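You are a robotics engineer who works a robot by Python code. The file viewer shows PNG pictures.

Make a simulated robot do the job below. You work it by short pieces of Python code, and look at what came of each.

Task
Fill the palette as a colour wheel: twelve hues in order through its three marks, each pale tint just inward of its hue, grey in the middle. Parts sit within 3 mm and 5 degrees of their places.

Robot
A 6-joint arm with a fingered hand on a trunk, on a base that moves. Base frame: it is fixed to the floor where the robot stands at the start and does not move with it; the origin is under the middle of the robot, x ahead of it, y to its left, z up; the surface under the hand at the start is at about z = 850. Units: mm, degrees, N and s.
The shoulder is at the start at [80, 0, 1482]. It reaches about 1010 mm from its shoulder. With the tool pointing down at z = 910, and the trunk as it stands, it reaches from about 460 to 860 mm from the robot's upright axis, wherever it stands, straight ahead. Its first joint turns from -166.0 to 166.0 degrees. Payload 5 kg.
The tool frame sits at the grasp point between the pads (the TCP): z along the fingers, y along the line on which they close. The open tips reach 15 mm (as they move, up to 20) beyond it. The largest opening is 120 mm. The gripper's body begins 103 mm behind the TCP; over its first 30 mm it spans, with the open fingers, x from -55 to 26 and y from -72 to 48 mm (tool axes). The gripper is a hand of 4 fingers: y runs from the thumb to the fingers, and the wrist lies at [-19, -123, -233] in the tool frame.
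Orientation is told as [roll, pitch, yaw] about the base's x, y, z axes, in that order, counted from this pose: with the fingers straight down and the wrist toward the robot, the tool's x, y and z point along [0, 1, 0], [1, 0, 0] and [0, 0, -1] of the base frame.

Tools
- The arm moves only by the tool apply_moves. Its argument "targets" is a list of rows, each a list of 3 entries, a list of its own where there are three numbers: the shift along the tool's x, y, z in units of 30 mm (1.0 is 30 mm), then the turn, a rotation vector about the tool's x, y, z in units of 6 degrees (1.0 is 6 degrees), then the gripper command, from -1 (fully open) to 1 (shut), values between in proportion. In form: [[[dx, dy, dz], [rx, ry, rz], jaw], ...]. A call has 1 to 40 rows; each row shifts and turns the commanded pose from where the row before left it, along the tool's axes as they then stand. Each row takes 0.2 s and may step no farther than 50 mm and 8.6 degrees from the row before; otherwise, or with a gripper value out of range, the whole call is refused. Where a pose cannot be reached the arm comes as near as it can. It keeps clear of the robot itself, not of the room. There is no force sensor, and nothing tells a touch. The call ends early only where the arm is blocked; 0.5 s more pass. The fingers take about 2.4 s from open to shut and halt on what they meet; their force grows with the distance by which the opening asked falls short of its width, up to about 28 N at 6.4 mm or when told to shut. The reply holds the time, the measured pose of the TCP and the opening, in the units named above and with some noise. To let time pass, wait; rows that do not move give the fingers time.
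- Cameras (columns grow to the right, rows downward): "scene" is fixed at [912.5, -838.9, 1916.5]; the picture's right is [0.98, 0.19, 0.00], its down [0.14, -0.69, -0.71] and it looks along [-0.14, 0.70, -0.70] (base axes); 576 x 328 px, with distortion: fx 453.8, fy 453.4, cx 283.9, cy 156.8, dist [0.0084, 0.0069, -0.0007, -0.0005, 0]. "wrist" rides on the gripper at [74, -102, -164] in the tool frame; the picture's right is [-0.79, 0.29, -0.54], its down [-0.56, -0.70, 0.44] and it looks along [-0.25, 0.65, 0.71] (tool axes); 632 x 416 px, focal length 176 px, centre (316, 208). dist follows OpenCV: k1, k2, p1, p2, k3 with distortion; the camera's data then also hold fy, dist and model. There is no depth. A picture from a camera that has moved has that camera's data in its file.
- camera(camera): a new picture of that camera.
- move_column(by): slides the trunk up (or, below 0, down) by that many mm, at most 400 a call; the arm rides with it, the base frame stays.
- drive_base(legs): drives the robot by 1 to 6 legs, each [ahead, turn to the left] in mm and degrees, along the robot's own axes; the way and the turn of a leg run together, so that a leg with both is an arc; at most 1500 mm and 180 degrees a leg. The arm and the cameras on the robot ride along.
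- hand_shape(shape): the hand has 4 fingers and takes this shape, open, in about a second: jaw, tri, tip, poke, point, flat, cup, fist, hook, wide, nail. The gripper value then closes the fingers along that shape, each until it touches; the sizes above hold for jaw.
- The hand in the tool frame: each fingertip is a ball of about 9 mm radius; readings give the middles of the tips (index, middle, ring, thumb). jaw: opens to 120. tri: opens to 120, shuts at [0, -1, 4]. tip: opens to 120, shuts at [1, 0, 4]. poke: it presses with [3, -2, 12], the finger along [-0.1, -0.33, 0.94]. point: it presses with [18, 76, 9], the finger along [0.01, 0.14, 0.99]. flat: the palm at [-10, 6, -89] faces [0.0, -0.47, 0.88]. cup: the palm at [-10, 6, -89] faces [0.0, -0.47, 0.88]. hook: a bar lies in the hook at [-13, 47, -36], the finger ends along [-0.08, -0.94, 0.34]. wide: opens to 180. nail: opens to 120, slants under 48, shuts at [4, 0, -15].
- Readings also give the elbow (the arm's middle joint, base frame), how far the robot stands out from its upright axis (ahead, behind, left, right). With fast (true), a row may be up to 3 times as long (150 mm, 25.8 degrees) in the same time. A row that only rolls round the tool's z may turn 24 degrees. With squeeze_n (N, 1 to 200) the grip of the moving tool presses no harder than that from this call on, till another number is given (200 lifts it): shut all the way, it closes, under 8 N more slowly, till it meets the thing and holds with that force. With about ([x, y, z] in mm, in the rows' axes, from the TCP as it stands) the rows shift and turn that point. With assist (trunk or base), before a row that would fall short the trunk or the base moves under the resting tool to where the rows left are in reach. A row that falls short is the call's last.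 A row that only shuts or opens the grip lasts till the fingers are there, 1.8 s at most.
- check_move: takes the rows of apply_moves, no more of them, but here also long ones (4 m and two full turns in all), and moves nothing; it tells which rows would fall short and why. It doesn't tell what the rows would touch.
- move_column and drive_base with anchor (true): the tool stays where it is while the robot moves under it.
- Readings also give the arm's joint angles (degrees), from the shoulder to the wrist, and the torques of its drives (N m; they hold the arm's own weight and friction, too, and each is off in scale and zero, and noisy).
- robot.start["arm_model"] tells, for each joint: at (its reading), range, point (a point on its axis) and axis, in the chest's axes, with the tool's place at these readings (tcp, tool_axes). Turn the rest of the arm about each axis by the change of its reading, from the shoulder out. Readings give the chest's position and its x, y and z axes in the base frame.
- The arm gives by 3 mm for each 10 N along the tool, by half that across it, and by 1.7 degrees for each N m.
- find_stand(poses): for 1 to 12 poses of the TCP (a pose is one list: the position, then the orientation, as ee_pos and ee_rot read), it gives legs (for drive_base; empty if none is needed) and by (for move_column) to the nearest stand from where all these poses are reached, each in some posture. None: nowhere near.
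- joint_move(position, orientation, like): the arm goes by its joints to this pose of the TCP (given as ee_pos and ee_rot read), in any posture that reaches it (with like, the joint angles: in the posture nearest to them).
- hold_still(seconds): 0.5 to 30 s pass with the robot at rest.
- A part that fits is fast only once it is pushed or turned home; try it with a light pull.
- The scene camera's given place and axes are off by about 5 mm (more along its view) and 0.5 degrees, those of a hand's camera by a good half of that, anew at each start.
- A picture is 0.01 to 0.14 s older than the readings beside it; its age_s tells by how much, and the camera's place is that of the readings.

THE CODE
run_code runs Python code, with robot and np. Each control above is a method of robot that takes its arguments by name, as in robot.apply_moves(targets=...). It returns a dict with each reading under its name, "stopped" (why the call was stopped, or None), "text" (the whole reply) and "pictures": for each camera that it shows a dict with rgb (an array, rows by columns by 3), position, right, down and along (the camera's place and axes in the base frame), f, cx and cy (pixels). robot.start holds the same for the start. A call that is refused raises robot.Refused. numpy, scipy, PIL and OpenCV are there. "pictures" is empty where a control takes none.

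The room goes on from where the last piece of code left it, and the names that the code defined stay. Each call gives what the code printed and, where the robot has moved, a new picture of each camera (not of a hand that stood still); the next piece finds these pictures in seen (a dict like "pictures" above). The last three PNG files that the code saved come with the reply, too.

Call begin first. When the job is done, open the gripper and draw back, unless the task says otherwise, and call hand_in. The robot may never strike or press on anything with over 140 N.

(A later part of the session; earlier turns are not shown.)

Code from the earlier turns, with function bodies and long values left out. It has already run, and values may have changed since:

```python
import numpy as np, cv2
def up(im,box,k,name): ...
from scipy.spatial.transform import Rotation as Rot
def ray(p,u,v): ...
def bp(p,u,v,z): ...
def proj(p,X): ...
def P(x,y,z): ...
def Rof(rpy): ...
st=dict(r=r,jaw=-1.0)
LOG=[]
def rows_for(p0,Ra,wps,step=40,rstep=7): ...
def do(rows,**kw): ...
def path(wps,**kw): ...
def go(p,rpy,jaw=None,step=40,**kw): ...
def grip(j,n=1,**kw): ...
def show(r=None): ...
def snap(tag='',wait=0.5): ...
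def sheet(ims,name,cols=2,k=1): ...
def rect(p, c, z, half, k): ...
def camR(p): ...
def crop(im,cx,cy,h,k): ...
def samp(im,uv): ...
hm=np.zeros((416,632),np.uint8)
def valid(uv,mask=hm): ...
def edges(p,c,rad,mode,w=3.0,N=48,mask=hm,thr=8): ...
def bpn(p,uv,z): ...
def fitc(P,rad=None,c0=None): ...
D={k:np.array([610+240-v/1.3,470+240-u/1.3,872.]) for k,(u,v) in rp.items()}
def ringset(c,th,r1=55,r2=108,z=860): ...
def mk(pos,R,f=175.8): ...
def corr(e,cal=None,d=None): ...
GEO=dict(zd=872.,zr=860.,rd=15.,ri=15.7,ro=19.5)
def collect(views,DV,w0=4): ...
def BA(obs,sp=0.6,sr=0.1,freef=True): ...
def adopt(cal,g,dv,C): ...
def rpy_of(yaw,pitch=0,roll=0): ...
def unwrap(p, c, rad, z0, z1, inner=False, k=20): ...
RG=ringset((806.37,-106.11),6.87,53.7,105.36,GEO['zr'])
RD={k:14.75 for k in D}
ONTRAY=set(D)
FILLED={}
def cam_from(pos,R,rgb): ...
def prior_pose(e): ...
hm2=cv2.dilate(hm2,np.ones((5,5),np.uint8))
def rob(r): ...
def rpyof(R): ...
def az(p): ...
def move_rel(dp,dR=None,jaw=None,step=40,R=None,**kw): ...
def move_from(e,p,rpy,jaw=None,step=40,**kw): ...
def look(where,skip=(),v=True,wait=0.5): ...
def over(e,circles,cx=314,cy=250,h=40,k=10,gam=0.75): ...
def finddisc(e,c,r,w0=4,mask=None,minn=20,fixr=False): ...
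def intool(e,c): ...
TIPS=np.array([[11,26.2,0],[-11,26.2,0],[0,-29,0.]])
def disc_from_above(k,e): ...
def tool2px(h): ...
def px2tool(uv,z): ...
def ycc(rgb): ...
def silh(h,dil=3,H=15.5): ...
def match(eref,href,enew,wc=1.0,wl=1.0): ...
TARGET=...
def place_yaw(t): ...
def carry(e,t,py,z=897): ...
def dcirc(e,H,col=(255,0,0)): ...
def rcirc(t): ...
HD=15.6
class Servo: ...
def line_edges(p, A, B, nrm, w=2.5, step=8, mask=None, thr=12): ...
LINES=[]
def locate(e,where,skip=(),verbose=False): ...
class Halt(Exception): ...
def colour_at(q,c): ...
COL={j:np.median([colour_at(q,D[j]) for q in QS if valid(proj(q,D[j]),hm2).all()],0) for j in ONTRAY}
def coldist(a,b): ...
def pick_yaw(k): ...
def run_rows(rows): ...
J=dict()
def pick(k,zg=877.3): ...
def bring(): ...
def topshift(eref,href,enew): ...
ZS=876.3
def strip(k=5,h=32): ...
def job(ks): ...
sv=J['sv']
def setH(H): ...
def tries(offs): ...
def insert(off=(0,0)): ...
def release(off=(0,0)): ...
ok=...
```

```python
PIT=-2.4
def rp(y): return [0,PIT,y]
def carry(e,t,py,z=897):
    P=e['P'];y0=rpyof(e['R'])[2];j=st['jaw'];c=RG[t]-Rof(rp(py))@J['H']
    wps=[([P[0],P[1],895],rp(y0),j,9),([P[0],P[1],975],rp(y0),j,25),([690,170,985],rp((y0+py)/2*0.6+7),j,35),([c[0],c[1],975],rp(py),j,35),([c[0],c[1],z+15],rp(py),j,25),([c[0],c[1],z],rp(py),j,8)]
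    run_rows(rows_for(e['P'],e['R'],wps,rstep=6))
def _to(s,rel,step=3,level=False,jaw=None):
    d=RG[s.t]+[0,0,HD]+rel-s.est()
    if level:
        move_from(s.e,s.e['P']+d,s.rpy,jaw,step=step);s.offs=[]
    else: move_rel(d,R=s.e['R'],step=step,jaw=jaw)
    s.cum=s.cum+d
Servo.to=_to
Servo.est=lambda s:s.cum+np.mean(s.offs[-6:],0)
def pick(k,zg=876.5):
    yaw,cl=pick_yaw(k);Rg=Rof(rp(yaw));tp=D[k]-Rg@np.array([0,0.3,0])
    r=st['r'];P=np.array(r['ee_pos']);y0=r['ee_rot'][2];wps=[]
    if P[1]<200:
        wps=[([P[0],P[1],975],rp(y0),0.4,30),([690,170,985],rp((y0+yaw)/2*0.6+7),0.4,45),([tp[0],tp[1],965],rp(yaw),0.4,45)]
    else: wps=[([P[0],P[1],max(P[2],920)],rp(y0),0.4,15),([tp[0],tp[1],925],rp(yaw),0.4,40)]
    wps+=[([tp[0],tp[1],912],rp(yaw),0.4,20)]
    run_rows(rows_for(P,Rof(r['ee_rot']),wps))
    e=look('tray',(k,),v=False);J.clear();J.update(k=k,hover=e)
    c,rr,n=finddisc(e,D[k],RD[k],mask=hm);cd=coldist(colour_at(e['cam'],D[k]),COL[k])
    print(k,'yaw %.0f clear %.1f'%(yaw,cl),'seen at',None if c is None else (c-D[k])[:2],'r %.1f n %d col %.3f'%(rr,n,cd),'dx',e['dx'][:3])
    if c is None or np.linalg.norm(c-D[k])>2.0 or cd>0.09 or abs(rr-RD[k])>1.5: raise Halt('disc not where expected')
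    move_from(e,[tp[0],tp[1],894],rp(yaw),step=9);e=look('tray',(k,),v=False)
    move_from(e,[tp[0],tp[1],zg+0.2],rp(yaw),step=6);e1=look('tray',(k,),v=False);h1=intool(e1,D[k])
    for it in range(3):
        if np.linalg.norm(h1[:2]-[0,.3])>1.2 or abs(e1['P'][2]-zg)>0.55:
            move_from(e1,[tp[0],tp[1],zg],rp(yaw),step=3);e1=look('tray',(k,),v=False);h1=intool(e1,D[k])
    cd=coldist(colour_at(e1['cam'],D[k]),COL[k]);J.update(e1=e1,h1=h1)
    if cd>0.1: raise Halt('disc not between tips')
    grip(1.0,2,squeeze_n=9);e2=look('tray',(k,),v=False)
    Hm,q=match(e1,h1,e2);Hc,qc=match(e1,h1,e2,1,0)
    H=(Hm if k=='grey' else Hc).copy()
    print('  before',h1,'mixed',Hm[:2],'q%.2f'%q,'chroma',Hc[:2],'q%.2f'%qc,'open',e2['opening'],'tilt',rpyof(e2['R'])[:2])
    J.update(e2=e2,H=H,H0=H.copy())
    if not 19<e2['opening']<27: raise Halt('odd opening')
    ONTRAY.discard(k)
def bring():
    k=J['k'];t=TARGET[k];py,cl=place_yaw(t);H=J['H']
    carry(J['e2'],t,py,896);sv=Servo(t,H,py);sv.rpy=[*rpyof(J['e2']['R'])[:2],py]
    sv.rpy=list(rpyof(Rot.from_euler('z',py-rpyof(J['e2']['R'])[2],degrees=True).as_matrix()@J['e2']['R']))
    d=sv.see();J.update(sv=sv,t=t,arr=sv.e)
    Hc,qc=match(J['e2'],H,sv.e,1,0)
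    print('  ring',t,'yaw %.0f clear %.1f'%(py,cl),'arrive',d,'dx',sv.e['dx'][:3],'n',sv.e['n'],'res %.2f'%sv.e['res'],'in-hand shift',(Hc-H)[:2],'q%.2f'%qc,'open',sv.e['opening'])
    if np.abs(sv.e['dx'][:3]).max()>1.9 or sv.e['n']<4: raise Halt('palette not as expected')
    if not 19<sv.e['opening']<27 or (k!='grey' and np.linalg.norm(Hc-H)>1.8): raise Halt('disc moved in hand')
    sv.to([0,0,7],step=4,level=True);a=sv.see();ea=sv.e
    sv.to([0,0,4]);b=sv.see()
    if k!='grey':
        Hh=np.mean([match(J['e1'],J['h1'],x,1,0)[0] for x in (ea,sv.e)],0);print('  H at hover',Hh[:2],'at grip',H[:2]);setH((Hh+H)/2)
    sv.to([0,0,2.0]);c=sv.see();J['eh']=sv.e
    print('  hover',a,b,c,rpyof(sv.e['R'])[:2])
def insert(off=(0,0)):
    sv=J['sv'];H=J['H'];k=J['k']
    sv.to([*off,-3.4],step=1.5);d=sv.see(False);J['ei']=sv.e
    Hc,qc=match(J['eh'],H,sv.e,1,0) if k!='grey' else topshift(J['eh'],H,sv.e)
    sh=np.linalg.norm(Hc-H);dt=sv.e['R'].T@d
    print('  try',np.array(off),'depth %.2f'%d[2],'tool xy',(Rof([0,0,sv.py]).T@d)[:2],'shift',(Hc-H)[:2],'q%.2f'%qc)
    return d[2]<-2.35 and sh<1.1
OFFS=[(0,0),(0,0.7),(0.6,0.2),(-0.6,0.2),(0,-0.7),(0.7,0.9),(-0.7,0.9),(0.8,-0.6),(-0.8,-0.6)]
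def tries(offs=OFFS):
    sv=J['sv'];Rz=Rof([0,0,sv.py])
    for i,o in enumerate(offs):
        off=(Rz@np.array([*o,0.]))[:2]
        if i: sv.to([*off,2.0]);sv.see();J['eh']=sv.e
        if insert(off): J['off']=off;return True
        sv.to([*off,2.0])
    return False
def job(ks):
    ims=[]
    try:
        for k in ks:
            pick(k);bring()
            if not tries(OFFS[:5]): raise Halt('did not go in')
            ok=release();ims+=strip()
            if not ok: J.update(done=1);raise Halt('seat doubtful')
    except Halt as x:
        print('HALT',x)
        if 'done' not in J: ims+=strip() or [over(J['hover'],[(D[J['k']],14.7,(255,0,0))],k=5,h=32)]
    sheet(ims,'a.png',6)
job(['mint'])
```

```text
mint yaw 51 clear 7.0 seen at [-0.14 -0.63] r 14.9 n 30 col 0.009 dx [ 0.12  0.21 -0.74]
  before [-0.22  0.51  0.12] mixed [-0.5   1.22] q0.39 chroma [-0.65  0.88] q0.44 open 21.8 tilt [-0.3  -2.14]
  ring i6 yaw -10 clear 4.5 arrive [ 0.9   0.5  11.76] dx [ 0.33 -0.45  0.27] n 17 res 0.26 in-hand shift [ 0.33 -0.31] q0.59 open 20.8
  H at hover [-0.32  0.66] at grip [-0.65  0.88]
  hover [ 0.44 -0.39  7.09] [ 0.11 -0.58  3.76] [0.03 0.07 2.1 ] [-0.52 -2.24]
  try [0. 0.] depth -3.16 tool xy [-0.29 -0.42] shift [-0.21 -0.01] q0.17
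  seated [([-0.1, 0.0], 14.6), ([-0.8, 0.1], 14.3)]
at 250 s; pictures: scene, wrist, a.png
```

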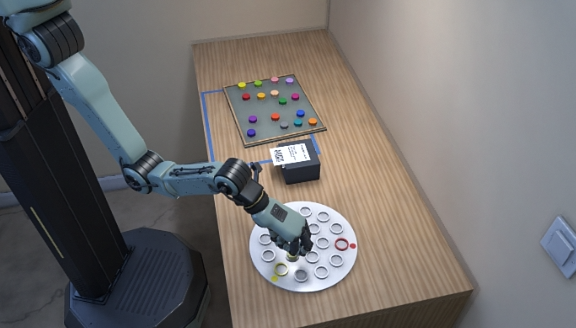

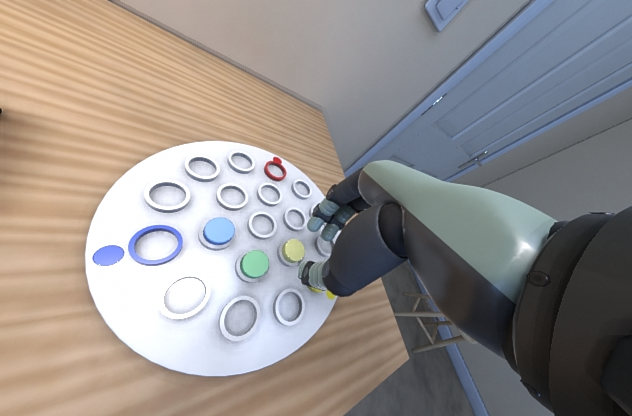

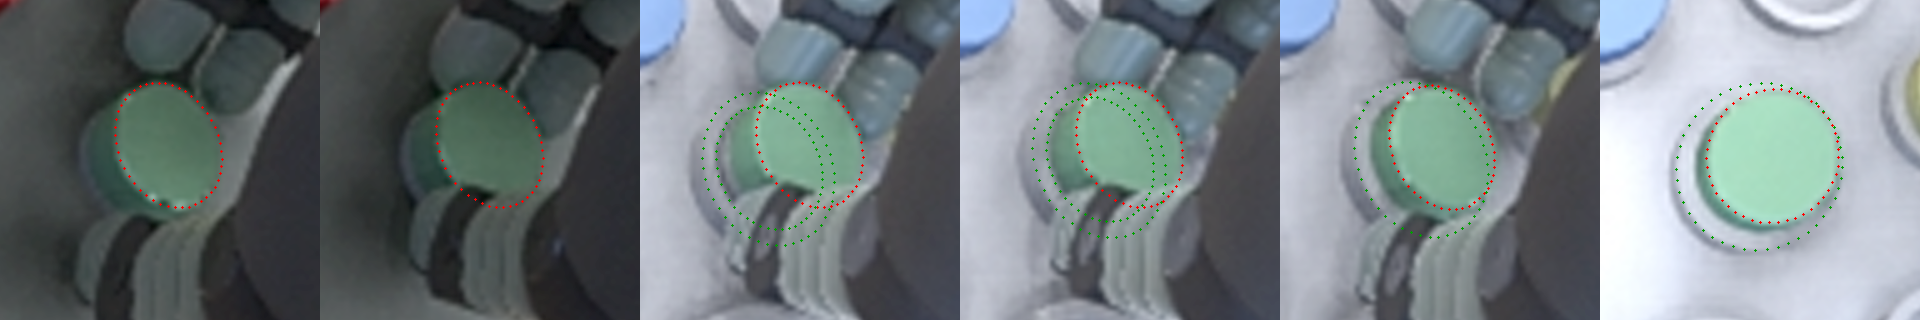

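```python
try:
    pick('grey');bring()
except Halt as x: print('HALT',x)
H=J.get('H')
sheet([over(J['e1'],[dcirc(J['e1'],J['h1'])],k=12,h=26,gam=.6)]+[over(J[n],[dcirc(J[n],H)]+(rcirc(J['t']) if n!='e2' else []),k=12,h=26,gam=.6 if n=='e2' else .8) for n in ('e2','arr','eh') if n in J],'a.png',2)
```

```text
grey yaw 27 clear 2.3 seen at [0.54 0.24] r 14.6 n 35 col 0.005 dx [0.19 0.51 0.47]
  before [ 0.35 -0.24  0.15] mixed [-0.8   0.88] q0.40 chroma [-0.87 -1.19] q0.81 open 22.6 tilt [-0.07 -2.31]
  ring c yaw -22 clear 5.0 arrive [ 1.97 -0.72  9.6 ] dx [ 0.36 -0.69 -0.38] n 18 res 0.22 in-hand shift [-1.58  0.07] q0.86 open 22.1
  hover [ 0.87 -0.13  7.46] [-0.37  0.07  4.23] [-0.29  0.    1.98] [-0.11 -2.39]
at 270 s; pictures: scene, wrist, a.png
```

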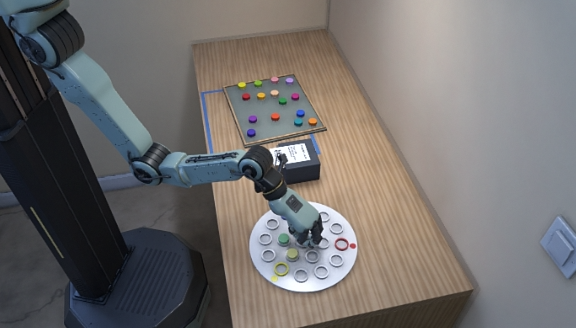

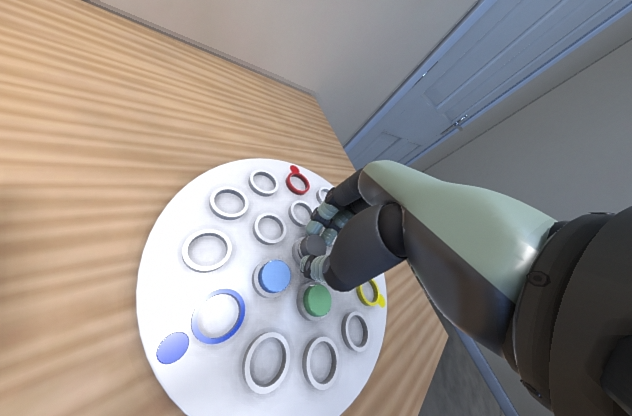

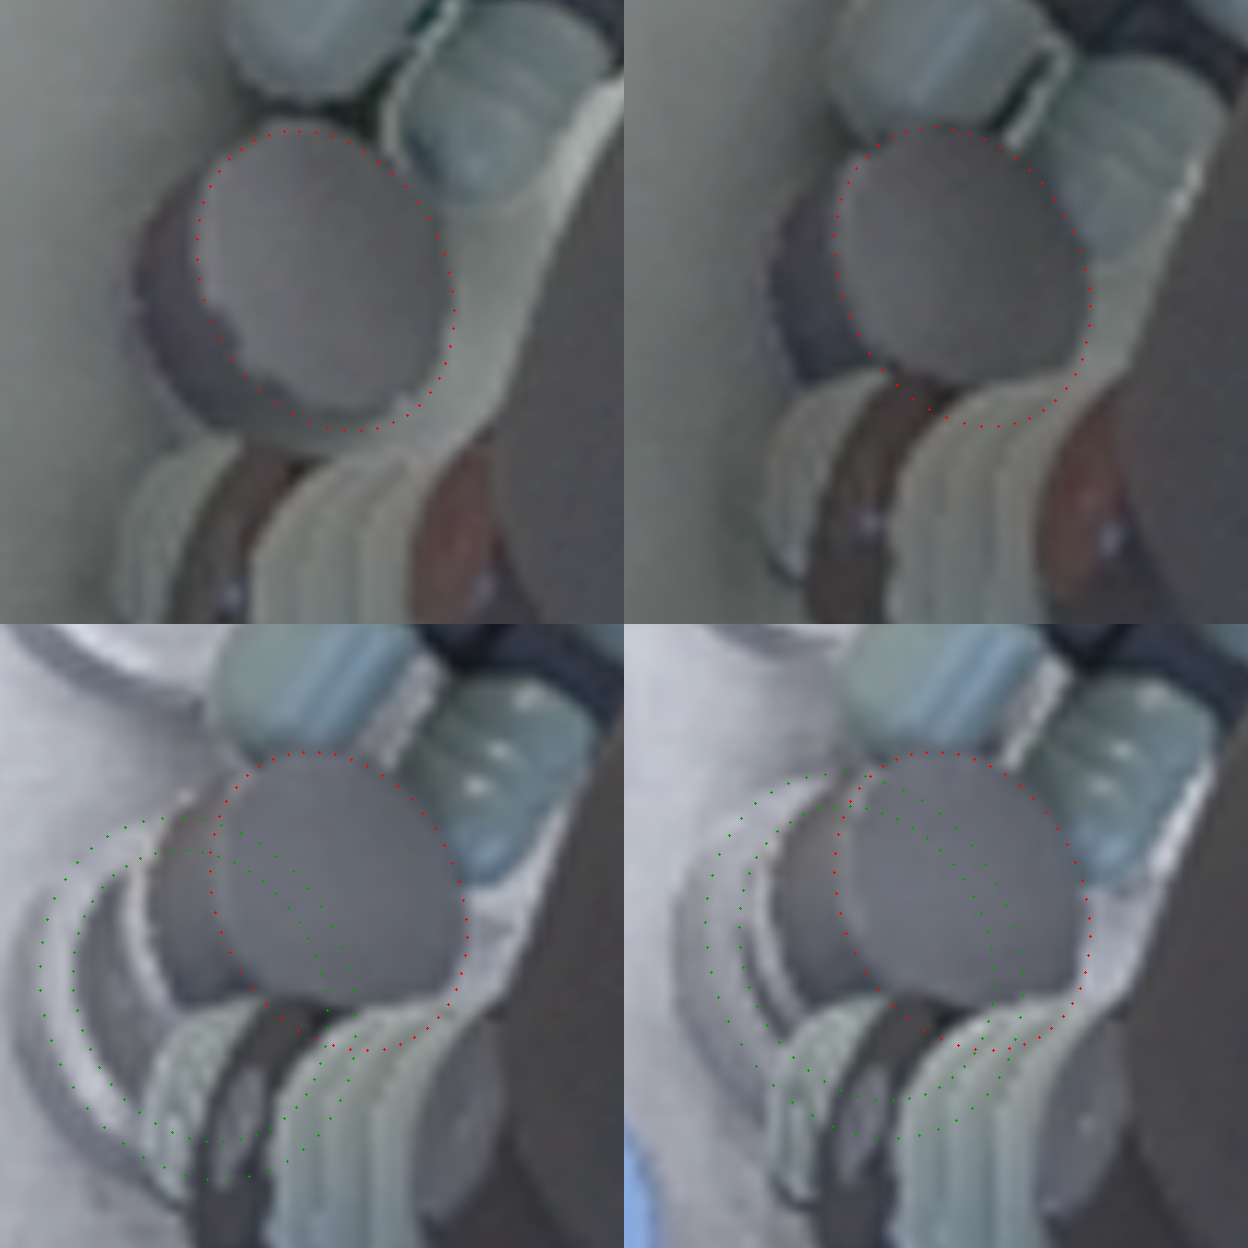

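```python
ok=tries(OFFS[:5]);print(ok)
if ok: print(release())
sheet(strip(6,32)[2:],'a.png',4)
```

```text
try [0. 0.] depth -1.64 tool xy [-0.27  0.97] shift [-0.44  0.1 ] q0.49
  try [ 0.65 -0.27] depth -1.54 tool xy [0.52 0.58] shift [-0.87  0.65] q0.64
  try [0.41 0.48] depth -1.60 tool xy [0.35 0.35] shift [-0.28  0.64] q0.47
  try [-0.04 -0.63] depth -2.91 tool xy [-0.9   0.31] shift [-0.01 -0.07] q0.39
True
  seated [([-0.0, -0.8], 15.0), ([-0.0, -0.8], 14.9)]
True
at 286 s; pictures: scene, wrist, a.png
```

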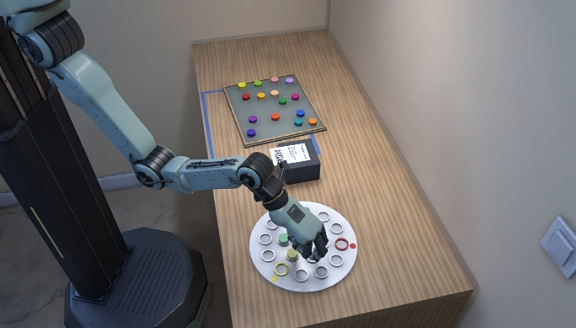

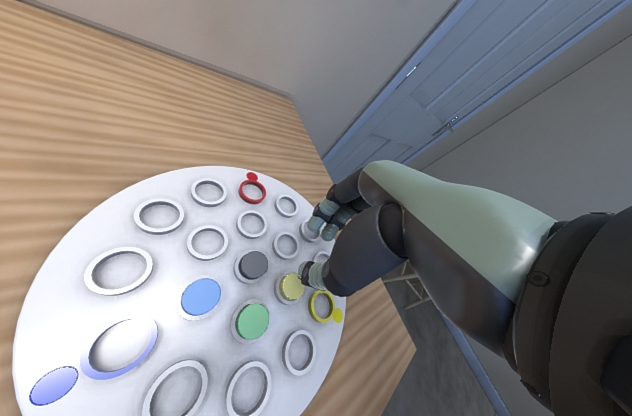

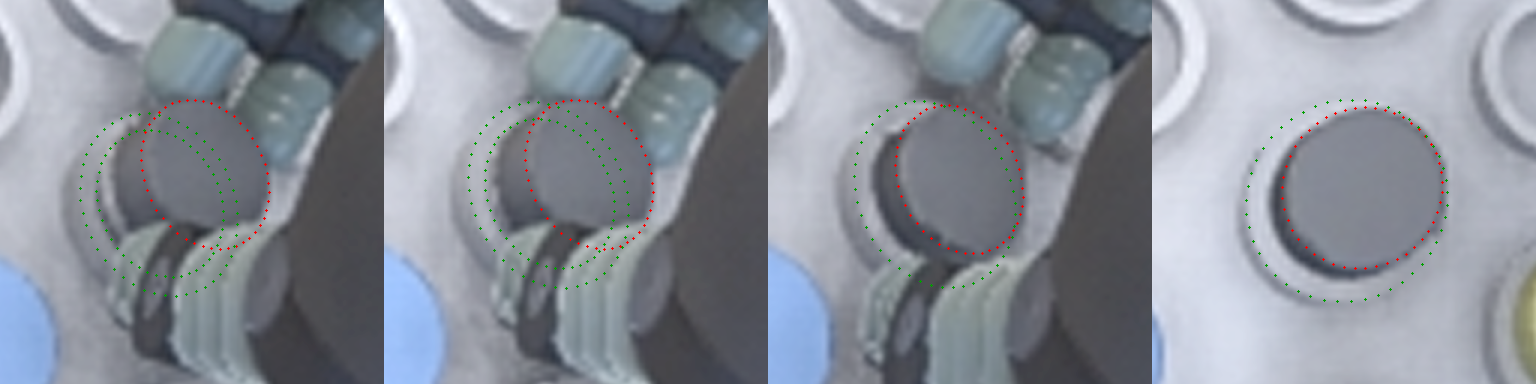

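```python
job(['peach','pink','lilac'])
```

```text
peach yaw 59 clear 7.0 seen at [-0.13  0.35] r 14.5 n 34 col 0.010 dx [ 0.1  -0.82 -0.28]
  before [0.36 0.51 0.01] mixed [0.53 1.2 ] q0.29 chroma [0.35 1.16] q0.22 open 22.8 tilt [-0.23 -2.45]
  ring i2 yaw -15 clear 4.6 arrive [ 0.47  0.38 10.67] dx [ 0.57 -0.2  -0.16] n 21 res 0.19 in-hand shift [0.15 0.14] q0.41 open 23.2
  H at hover [0.45 1.4 ] at grip [0.35 1.16]
  hover [-0.42  1.08  7.52] [ 0.39 -1.11  4.07] [ 0.67 -1.13  2.24] [ 0.   -2.47]
  try [0. 0.] depth -3.15 tool xy [0.4  0.42] shift [-0.3  -0.09] q0.12
  seated [([-0.9, 0.1], 14.7), ([-0.7, 0.6], 14.4)]
pink yaw 48 clear 7.0 seen at [-0.23  0.09] r 14.8 n 35 col 0.013 dx [ 0.35 -1.2   0.03]
  before [-0.2  -0.06  0.63] mixed [0.11 1.43] q0.28 chroma [0.03 1.56] q0.26 open 23.1 tilt [ 0.16 -2.24]
  ring i0 yaw -9 clear 2.9 arrive [ 0.59  0.4  12.9 ] dx [-0.6  -0.53  0.4 ] n 15 res 0.21 in-hand shift [-0.46  0.13] q0.43 open 22.9
  H at hover [-0.29  1.38] at grip [0.03 1.56]
  hover [-0.18  0.19  7.69] [-0.    0.14  4.16] [-0.02 -0.05  1.94] [-0.11 -2.52]
  try [0. 0.] depth -1.65 tool xy [-0.04  0.14] shift [-0.23  0.  ] q0.12
  try [ 0.69 -0.11] depth -1.90 tool xy [-0.28  0.8 ] shift [-0.24 -0.28] q0.13
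  try [0.3  0.56] depth -1.02 tool xy [0.82 0.1 ] shift [-0.01  0.52] q0.12
  try [ 0.1  -0.62] depth -2.81 tool xy [0.12 0.17] shift [-0.11 -0.06] q0.10
  seated [([0.2, -0.9], 15.0), ([-0.2, 0.0], 14.2)]
lilac yaw 78 clear 7.0 seen at [-0.23  0.02] r 15.0 n 37 col 0.007 dx [ 0.14 -0.83 -0.  ]
  before [ 0.44  0.92 -0.17] mixed [ 0.27 -0.68] q0.38 chroma [ 0.12 -0.58] q0.34 open 19.7 tilt [ 0.12 -2.31]
  ring i10 yaw -12 clear 3.8 arrive [-4.36 -0.38  8.66] dx [-0.69 -0.1   0.26] n 17 res 0.24 in-hand shift [-0.53 -0.31] q0.45 open 20.3
  H at hover [-0.33 -0.92] at grip [ 0.12 -0.58]
  hover [0.43 0.65 8.04] [-0.09 -0.61  4.7 ] [-0.29 -0.81  2.44] [ 0.12 -2.28]
  try [0. 0.] depth -3.46 tool xy [-0.8   0.36] shift [-0.08 -0.05] q0.17
  seated [([-0.2, -0.5], 14.2), ([-0.1, -0.3], 14.3)]
at 387 s; pictures: scene, wrist, a.png
```

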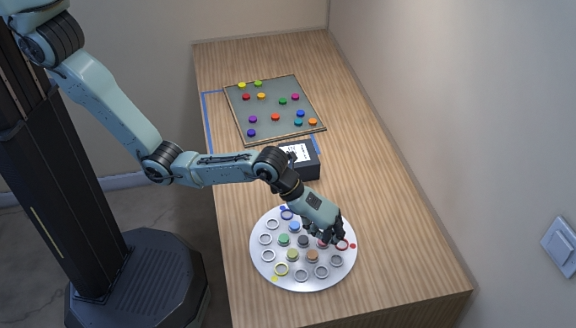

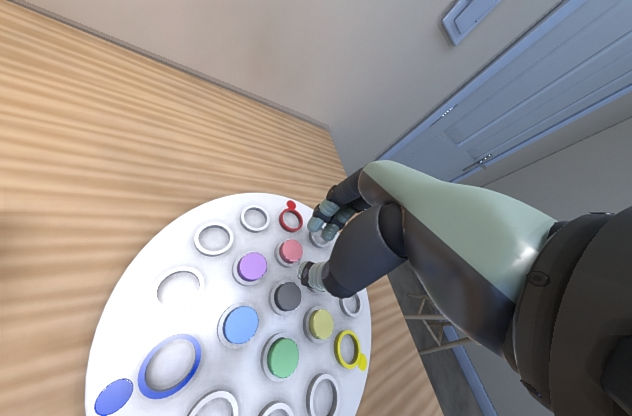

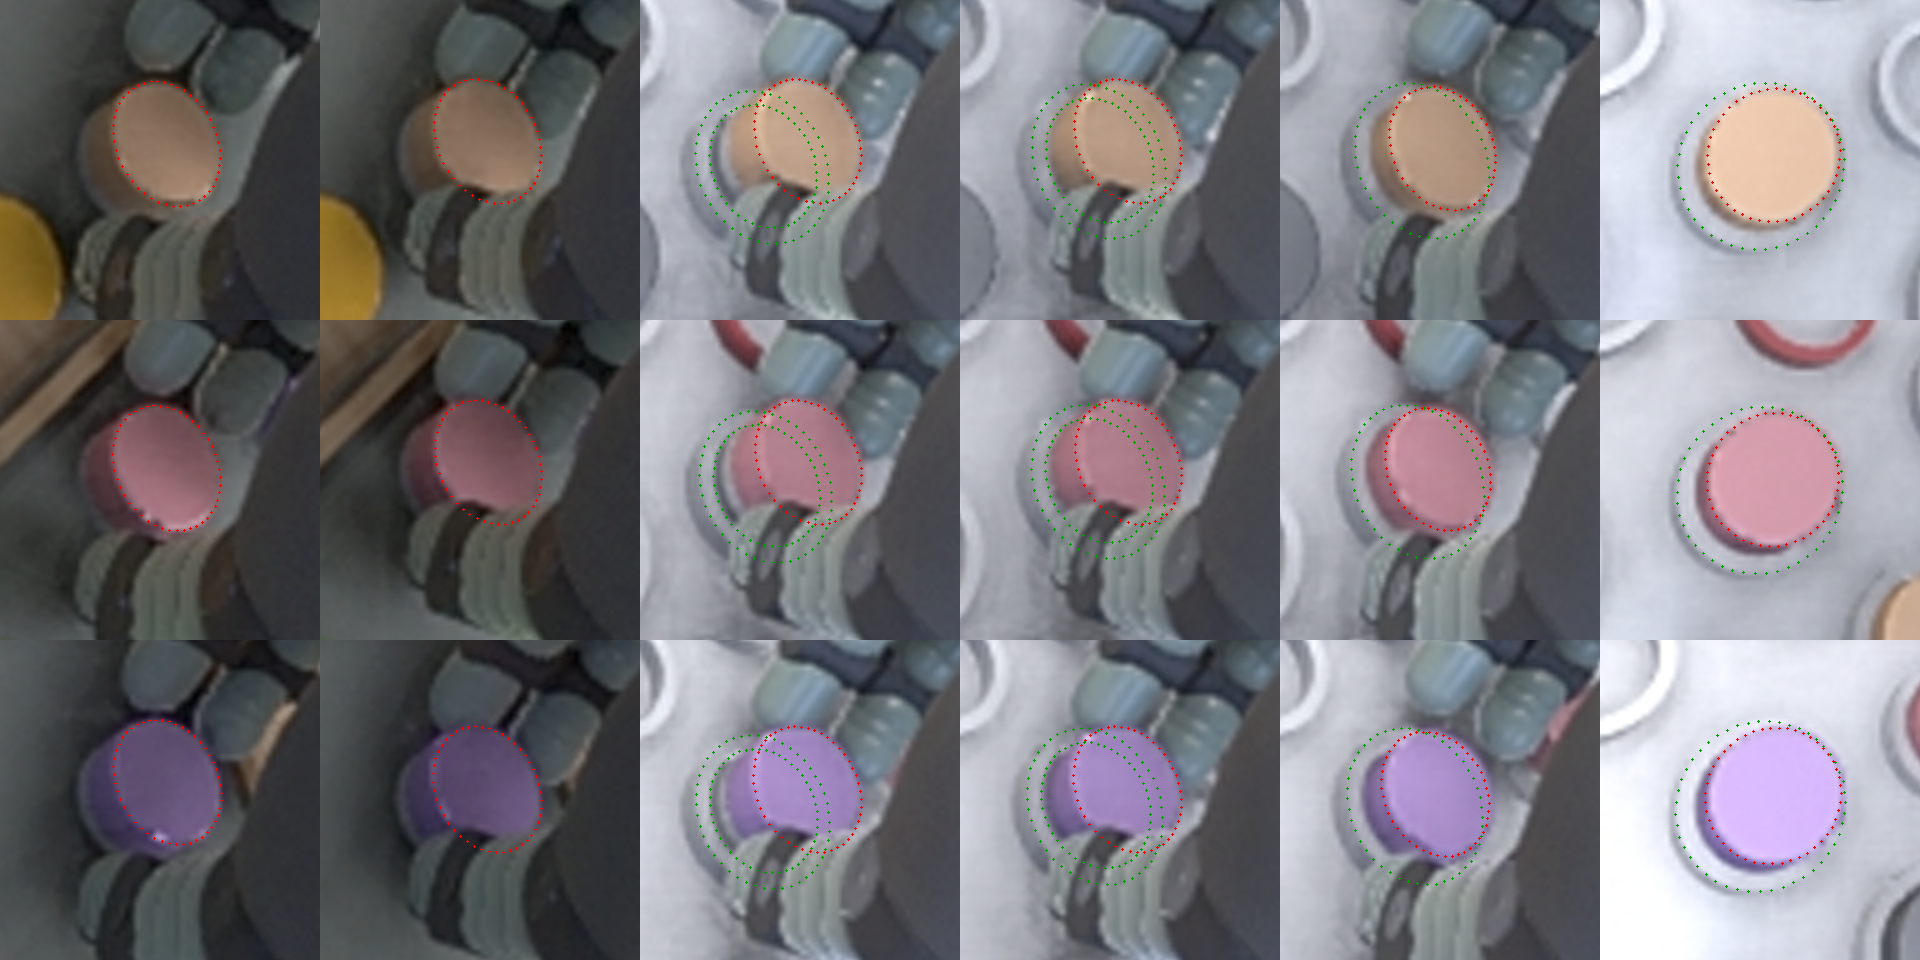

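```python
OFFS=[(-0.35,0.1),(-0.8,0.3),(-0.3,-0.6),(0.2,0.6),(-0.5,0.9),(0.4,-0.2),(-1.1,-0.4),(0.7,0.9),(-1.2,0.9)]
job(['red','redor','blue'])
```

```text
red yaw 57 clear 7.0 seen at [-0.4  -0.79] r 14.5 n 32 col 0.016 dx [ 0.47 -0.24  0.3 ]
  before [-0.5  -0.19 -0.37] mixed [-0.79 -1.34] q0.35 chroma [-0.87 -1.44] q0.21 open 22.3 tilt [ 0.15 -2.45]
  ring o0 yaw -27 clear 7.5 arrive [-0.54  1.   13.38] dx [-0.84 -0.85  0.44] n 13 res 0.25 in-hand shift [ 0.39 -0.32] q0.48 open 22.6
  H at hover [-0.51 -1.79] at grip [-0.87 -1.44]
  hover [ 0.09 -1.4   7.71] [-0.39 -0.51  4.2 ] [-0.36 -0.31  1.84] [-0.06 -2.36]
  try [-0.07 -0.36] depth -3.56 tool xy [-0.14 -0.32] shift [-0.37  0.05] q0.60
  seated [([0.3, 0.5], 14.9), ([0.6, 0.4], 14.9)]
redor yaw 42 clear 7.0 seen at [-0.17 -0.23] r 14.6 n 32 col 0.013 dx [ 0.55 -0.48 -0.17]
  before [-1.38  0.6  -0.23] mixed [-2.23  1.13] q0.36 chroma [-2.2   0.99] q0.23 open 24.2 tilt [ 0.21 -2.49]
  ring o1 yaw -7 clear 8.0 arrive [ 1.09 -0.43 15.94] dx [-0.95  0.42 -0.42] n 14 res 0.19 in-hand shift [0.14 0.11] q0.36 open 24.3
  H at hover [-2.03  0.98] at grip [-2.2   0.99]
  hover [0.11 0.54 7.51] [-0.62  0.18  3.46] [ 0.66 -0.61  2.29] [ 0.09 -2.31]
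  try [ 0.05 -0.36] depth -3.95 tool xy [-0.21  0.04] shift [-0.17  0.05] q0.10
  seated [([0.3, 0.4], 15.0), ([0.3, 0.6], 14.8)]
blue yaw 41 clear 7.0 seen at [-0.3 -1. ] r 14.7 n 31 col 0.012 dx [ 0.06 -0.13  0.15]
  before [ 0.38  0.   -0.7 ] mixed [0.11 1.01] q0.29 chroma [0.2  0.88] q0.26 open 24.0 tilt [ 0.2  -2.44]
  ring o8 yaw 17 clear 8.0 arrive [-0.84 -0.22 14.76] dx [ 0.13 -0.44  0.23] n 9 res 0.27 in-hand shift [-0.73  0.41] q0.38 open 23.6
  H at hover [-0.22  1.33] at grip [0.2  0.88]
  hover [ 0.9  -1.29  7.24] [-1.22  0.46  3.32] [-0.93  0.56  1.86] [-0.   -2.45]
  try [ 0.2  -0.31] depth -2.98 tool xy [ 0.11 -0.19] shift [-0.67  0.58] q0.34
  seated [([0.5, -0.4], 14.8), ([0.4, 0.1], 14.8)]
at 472 s; pictures: scene, wrist, a.png
```

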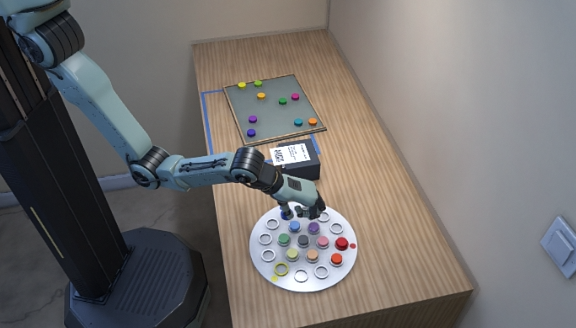

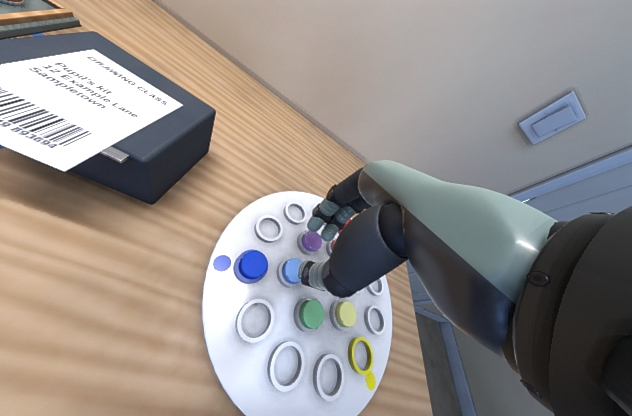

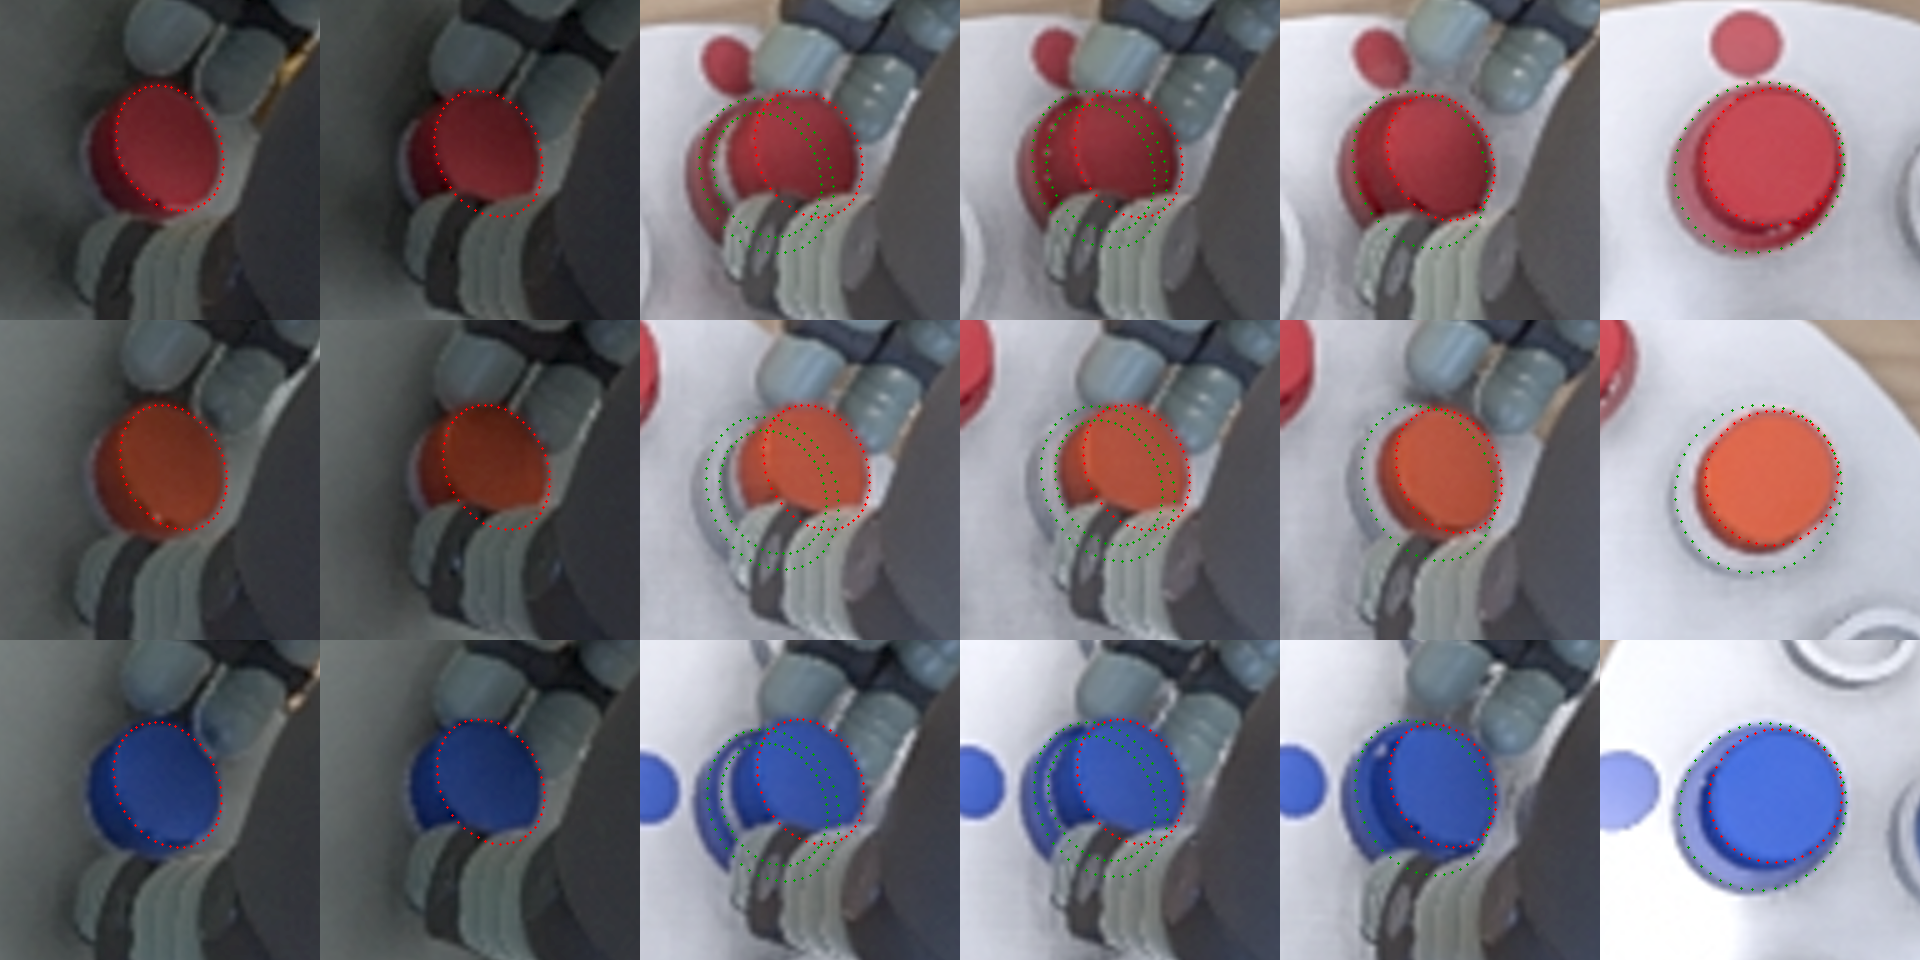

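```python
job(['teal','orange','amber'])
```

```text
teal yaw 68 clear 7.0 seen at [1.96 2.76] r 14.5 n 29 col 0.021 dx [-0.31  0.3   0.32]
HALT disc not where expected
at 476 s; pictures: scene, wrist, a.png
```

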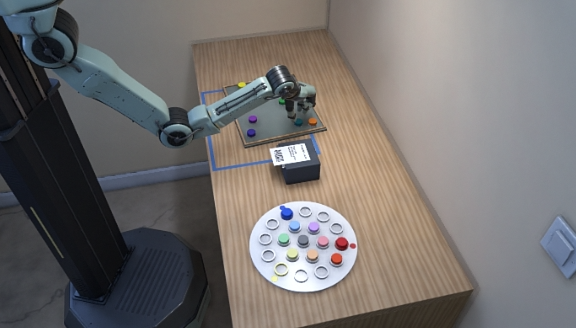

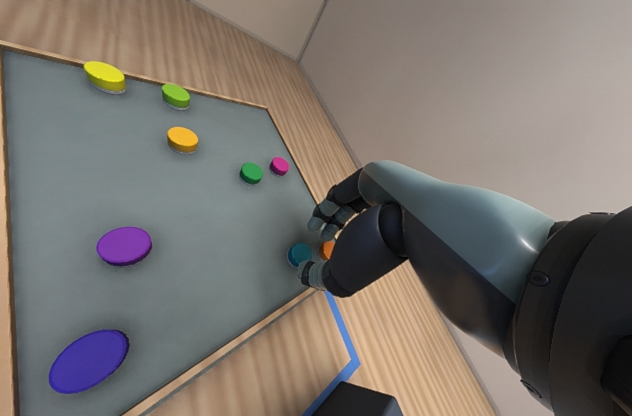

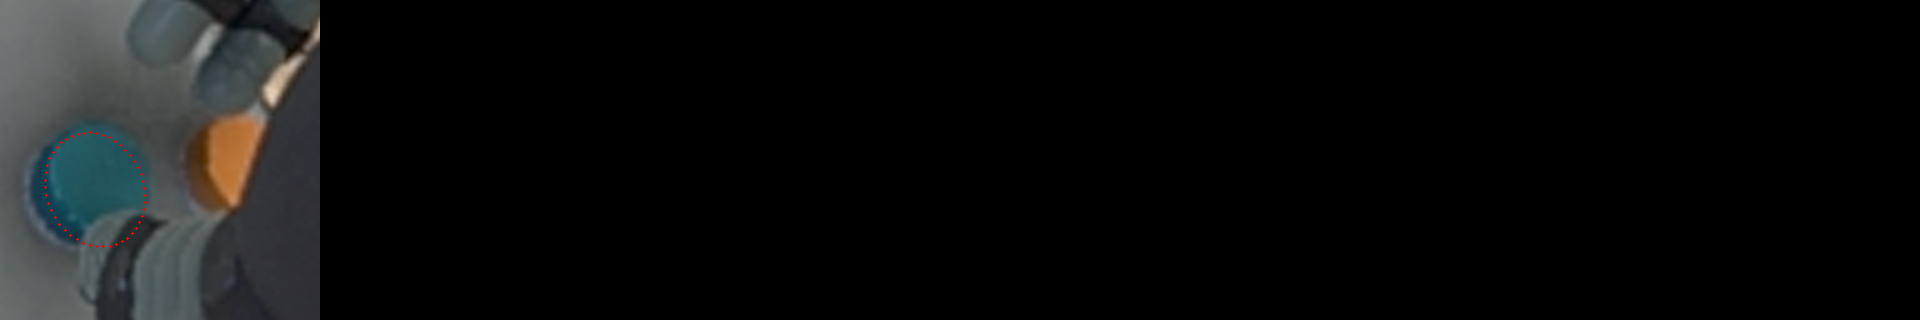

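```python
for i,x in enumerate(LOG):
    if x['tag']=='tray_w' and 'cam' in x and x['t']>140:
        c,r_,n=finddisc(x,D['teal']+[1,1,0],14.2,w0=4,mask=hm2,minn=28)
        print(i,x['t'],x['P'],None if c is None else (c-D['teal'])[:2])
views=[]
for p,y in [([760,370,950],30),([720,470,950],45),([620,300,960],20),([600,520,950],45)]:
    go(p,rp(y),0.4,step=30);views.append(look('tray',('teal',),v=False))
for j in sorted(ONTRAY):
    print(j,[np.round((c-D[j])[:2],1).tolist() for c,r_,n in [finddisc(x,D[j],RD[j],mask=hm2,minn=36) for x in views] if c is not None])
sheet([rect(x['cam'],(610,470),GEO['zd'],240,1.3) for x in views],'a.png',2)
```

```text
70 141.0 [652.38 442.2  896.87] None
71 142.7 [650.09 441.91 876.76] None
72 144.5 [649.99 441.91 876.65] None
73 146.3 [650.07 441.91 876.67] None
74 148.0 [650.06 442.   906.74] None
75 149.6 [678.84 445.76 916.69] [0.29 0.21]
76 151.0 [650.04 439.55 897.08] None
77 152.8 [650.15 441.46 877.6 ] None
78 154.6 [650.12 441.74 877.93] None
89 177.7 [608.94 331.56 910.65] None
90 179.0 [605.99 330.16 894.72] None
91 180.3 [607.42 330.23 878.93] None
92 181.9 [607.22 330.61 878.7 ] None
93 183.2 [607.03 330.28 878.37] None
94 185.0 [606.9  328.75 876.71] None
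117 228.0 [519.17 440.5  913.81] None
118 229.4 [519.1  441.49 893.8 ] None
119 231.0 [518.44 441.08 876.87] None
120 232.8 [518.37 441.12 876.68] None
129 254.9 [653.65 357.01 912.33] None
130 256.4 [655.62 359.17 894.94] None
131 258.2 [655.86 358.87 876.94] None
132 260.0 [655.81 359.48 875.64] None
147 291.8 [581.98 533.   909.39] [1.2  3.09]
148 293.1 [582.84 531.65 893.81] [1.22 2.9 ]
149 294.5 [582.06 531.81 877.46] [1.6  3.07]
150 295.7 [582.76 531.41 876.76] [1.58 2.96]
151 297.5 [582.82 531.39 876.64] [1.83 2.95]
160 321.5 [566.54 617.24 909.86] [1.54 1.59]
161 322.8 [563.11 616.92 893.31] None
162 324.3 [564.32 618.69 877.53] None
163 325.4 [564.12 617.45 875.72] None
164 326.4 [564.51 616.47 875.85] None
165 327.5 [564.2  617.81 877.41] None
166 329.3 [564.17 617.72 877.28] None
181 363.6 [624.32 620.47 917.49] None
182 365.1 [622.3  622.88 894.15] None
183 366.6 [623.28 622.   877.82] None
184 367.4 [623.34 621.11 876.57] None
185 369.2 [623.24 621.06 876.91] None
194 392.8 [484.16 493.51 913.3 ] [1.65 3.51]
195 394.2 [479.64 490.05 893.96] [1.81 3.54]
196 395.7 [481.53 492.42 876.42] None
197 397.7 [481.41 492.4  876.62] None
206 420.0 [614.99 398.44 912.1 ] None
207 421.7 [614.81 397.21 893.02] None
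208 423.0 [615.08 395.85 877.99] None
209 424.0 [615.06 397.08 875.66] None
210 425.0 [615.47 396.24 877.17] None
211 426.1 [613.91 397.8  876.53] None
212 428.3 [613.92 397.78 876.48] None
221 450.5 [702.01 435.53 917.12] None
222 452.0 [700.81 435.2  893.56] None
223 453.4 [700.38 434.88 876.08] None
224 455.2 [700.32 434.86 875.91] None
233 476.0 [699.84 381.79 911.34] None
amber [[0.0, 0.0], [-0.0, 0.0], [-0.0, -0.0]]
green [[0.4, -0.1], [-0.0, -0.1], [-0.3, -0.5]]
indigo [[-0.8, 0.1]]
magenta [[0.6, -0.1], [0.0, 0.1], [-0.3, -0.0]]
orange [[-0.1, -0.1], [0.0, 0.1], [0.0, 0.0]]
teal [[1.2, 2.9], [1.2, 3.1], [0.3, 2.7], [0.8, 3.4]]
violet [[-0.6, -0.4]]
yellow [[-0.0, 0.1]]
ygreen [[0.0, -0.1]]
at 485 s; pictures: scene, wrist, a.png
```

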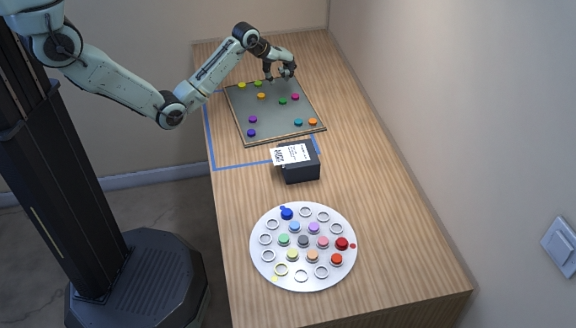

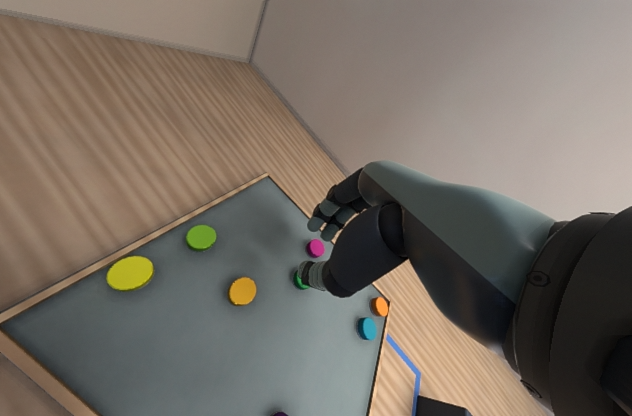

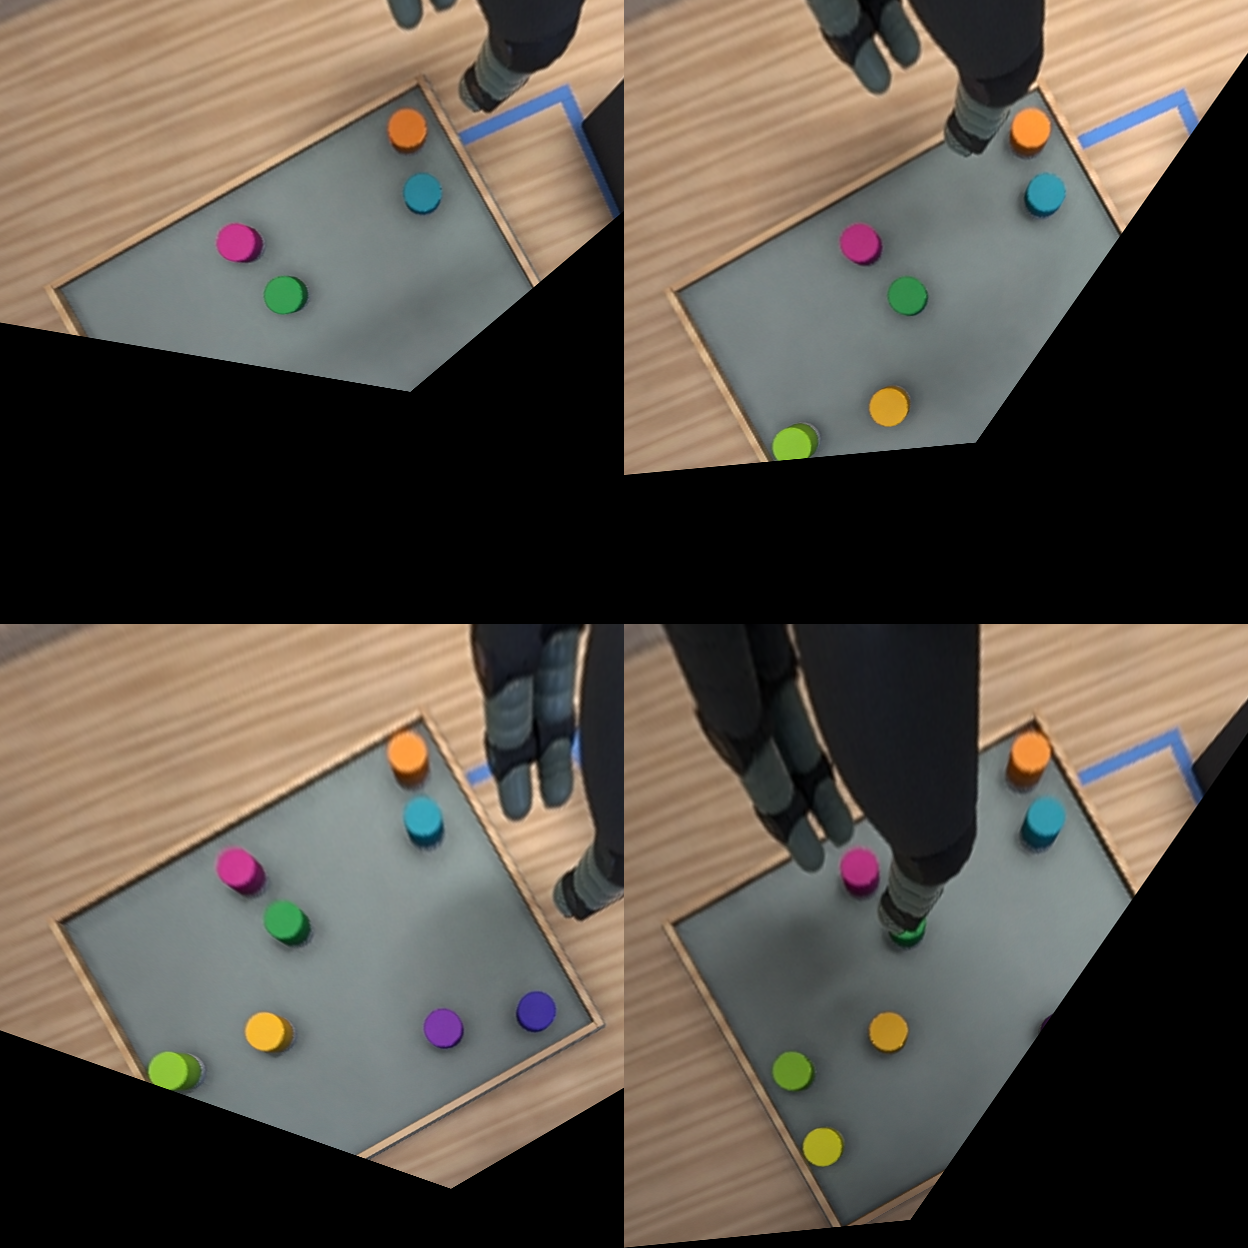

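```python
D['teal']=D['teal']+[1.1,3.0,0]
TT=np.vstack([TIPS,[[11,35,0],[-11,35,0],[0,-33,0]]])
def pick_yaw(k):
    c=D[k];best=None
    for y in np.arange(az(c)-35,az(c)+45,1.):
        cl=7;Rz=Rof([0,0,y])
        for t in (c+TT@Rz.T):
            for j in ONTRAY:
                if j!=k: cl=min(cl,np.linalg.norm(t[:2]-D[j][:2])-14.7-9.5)
        for t in (c+TIPS@Rz.T):
            for A,B,n in LINES: cl=min(cl,(A-t)@n)
        sc=cl-0.05*abs(y-az(c)-5)
        if best is None or sc>best[0]: best=(sc,y,cl)
    return best[1],best[2]
TP=np.array([[11,24,0],[-11,24,0],[0,-27,0],[11,28.5,0],[-11,28.5,0],[0,-29,0]])
def place_yaw(t):
    c=RG[t];best=None
    for y in np.arange(az(c)-25,az(c)+35,1.):
        cl=8
        for p in (c+TP@Rof([0,0,y]).T)[:,:2]:
            for j in RG:
                if j!=t: cl=min(cl,np.linalg.norm(p-RG[j][:2])-(14.7+9.5 if j in FILLED else 14.7+3))
        sc=cl-0.05*abs(y-az(c)-3)
        if best is None or sc>best[0]: best=(sc,y,cl)
    return best[1],best[2]
def release(off=(0,0)):
    sv=J['sv'];t=J['t'];k=J['k']
    grip(0.47,2);eo=look('pal',(t,),v=False);J['eo']=eo
    move_rel([0,0,30],step=8);ek=look('pal',(t,),v=False)
    move_rel(ek['R']@np.array([-45,35,-8]),step=30);el=look('pal',(t,),v=False);J.update(ek=ek,el=el)
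    c0=np.array([*RG[t][:2],ZS]);o=[finddisc(x,c0,14.5,w0=3,mask=m) for x,m in ((ek,hm),(el,hm))]
    print('  seated',[None if c is None else (np.round(c-c0,1)[:2].tolist(),round(float(r_),1)) for c,r_,n in o],'open',eo['opening'])
    FILLED[t]=dict(k=k)
    return all(c is not None and np.linalg.norm(c-c0)<1.8 for c,r_,n in o)
for j in sorted(ONTRAY): print(j,'pick %.0f %.1f'%pick_yaw(j),'place %.0f %.1f'%place_yaw(TARGET[j]))
job(['teal'])
```

```text
amber pick 54 7.0 place -13 8.0
green pick 87 3.1 place 7 1.4
indigo pick 70 7.0 place -7 8.0
magenta pick 74 7.0 place -0 8.0
orange pick 75 6.3 place -11 8.0
teal pick 69 7.0 place -3 8.0
violet pick 44 7.0 place 2 8.0
yellow pick 22 5.9 place -14 8.0
ygreen pick 59 7.0 place -4 8.0
teal yaw 69 clear 7.0 seen at [ 0.4 -0.3] r 14.7 n 21 col 0.021 dx [-0.43  0.2  -0.15]
  before [ 0.24 -0.82 -0.01] mixed [ 0.32 -1.43] q0.32 chroma [ 0.41 -1.57] q0.28 open 22.7 tilt [-0.05 -2.35]
  ring o7 yaw -3 clear 8.0 arrive [ 0.06 -0.67 10.84] dx [ 0.86 -0.46  0.47] n 8 res 0.38 in-hand shift [-0.52  0.12] q0.44 open 21.6
  H at hover [-0.05 -1.36] at grip [ 0.41 -1.57]
  hover [-0.06 -0.02  7.14] [ 1.37 -0.1   2.97] [0.4  0.33 1.65] [ 0.08 -2.54]
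  try [ 0.08 -0.35] depth -2.82 tool xy [-0.2  -0.24] shift [0.11 0.1 ] q0.16
  seated [([1.5, -0.1], 14.7), ([0.9, -0.0], 14.9)] open 31.4
at 510 s; pictures: scene, wrist, a.png
```

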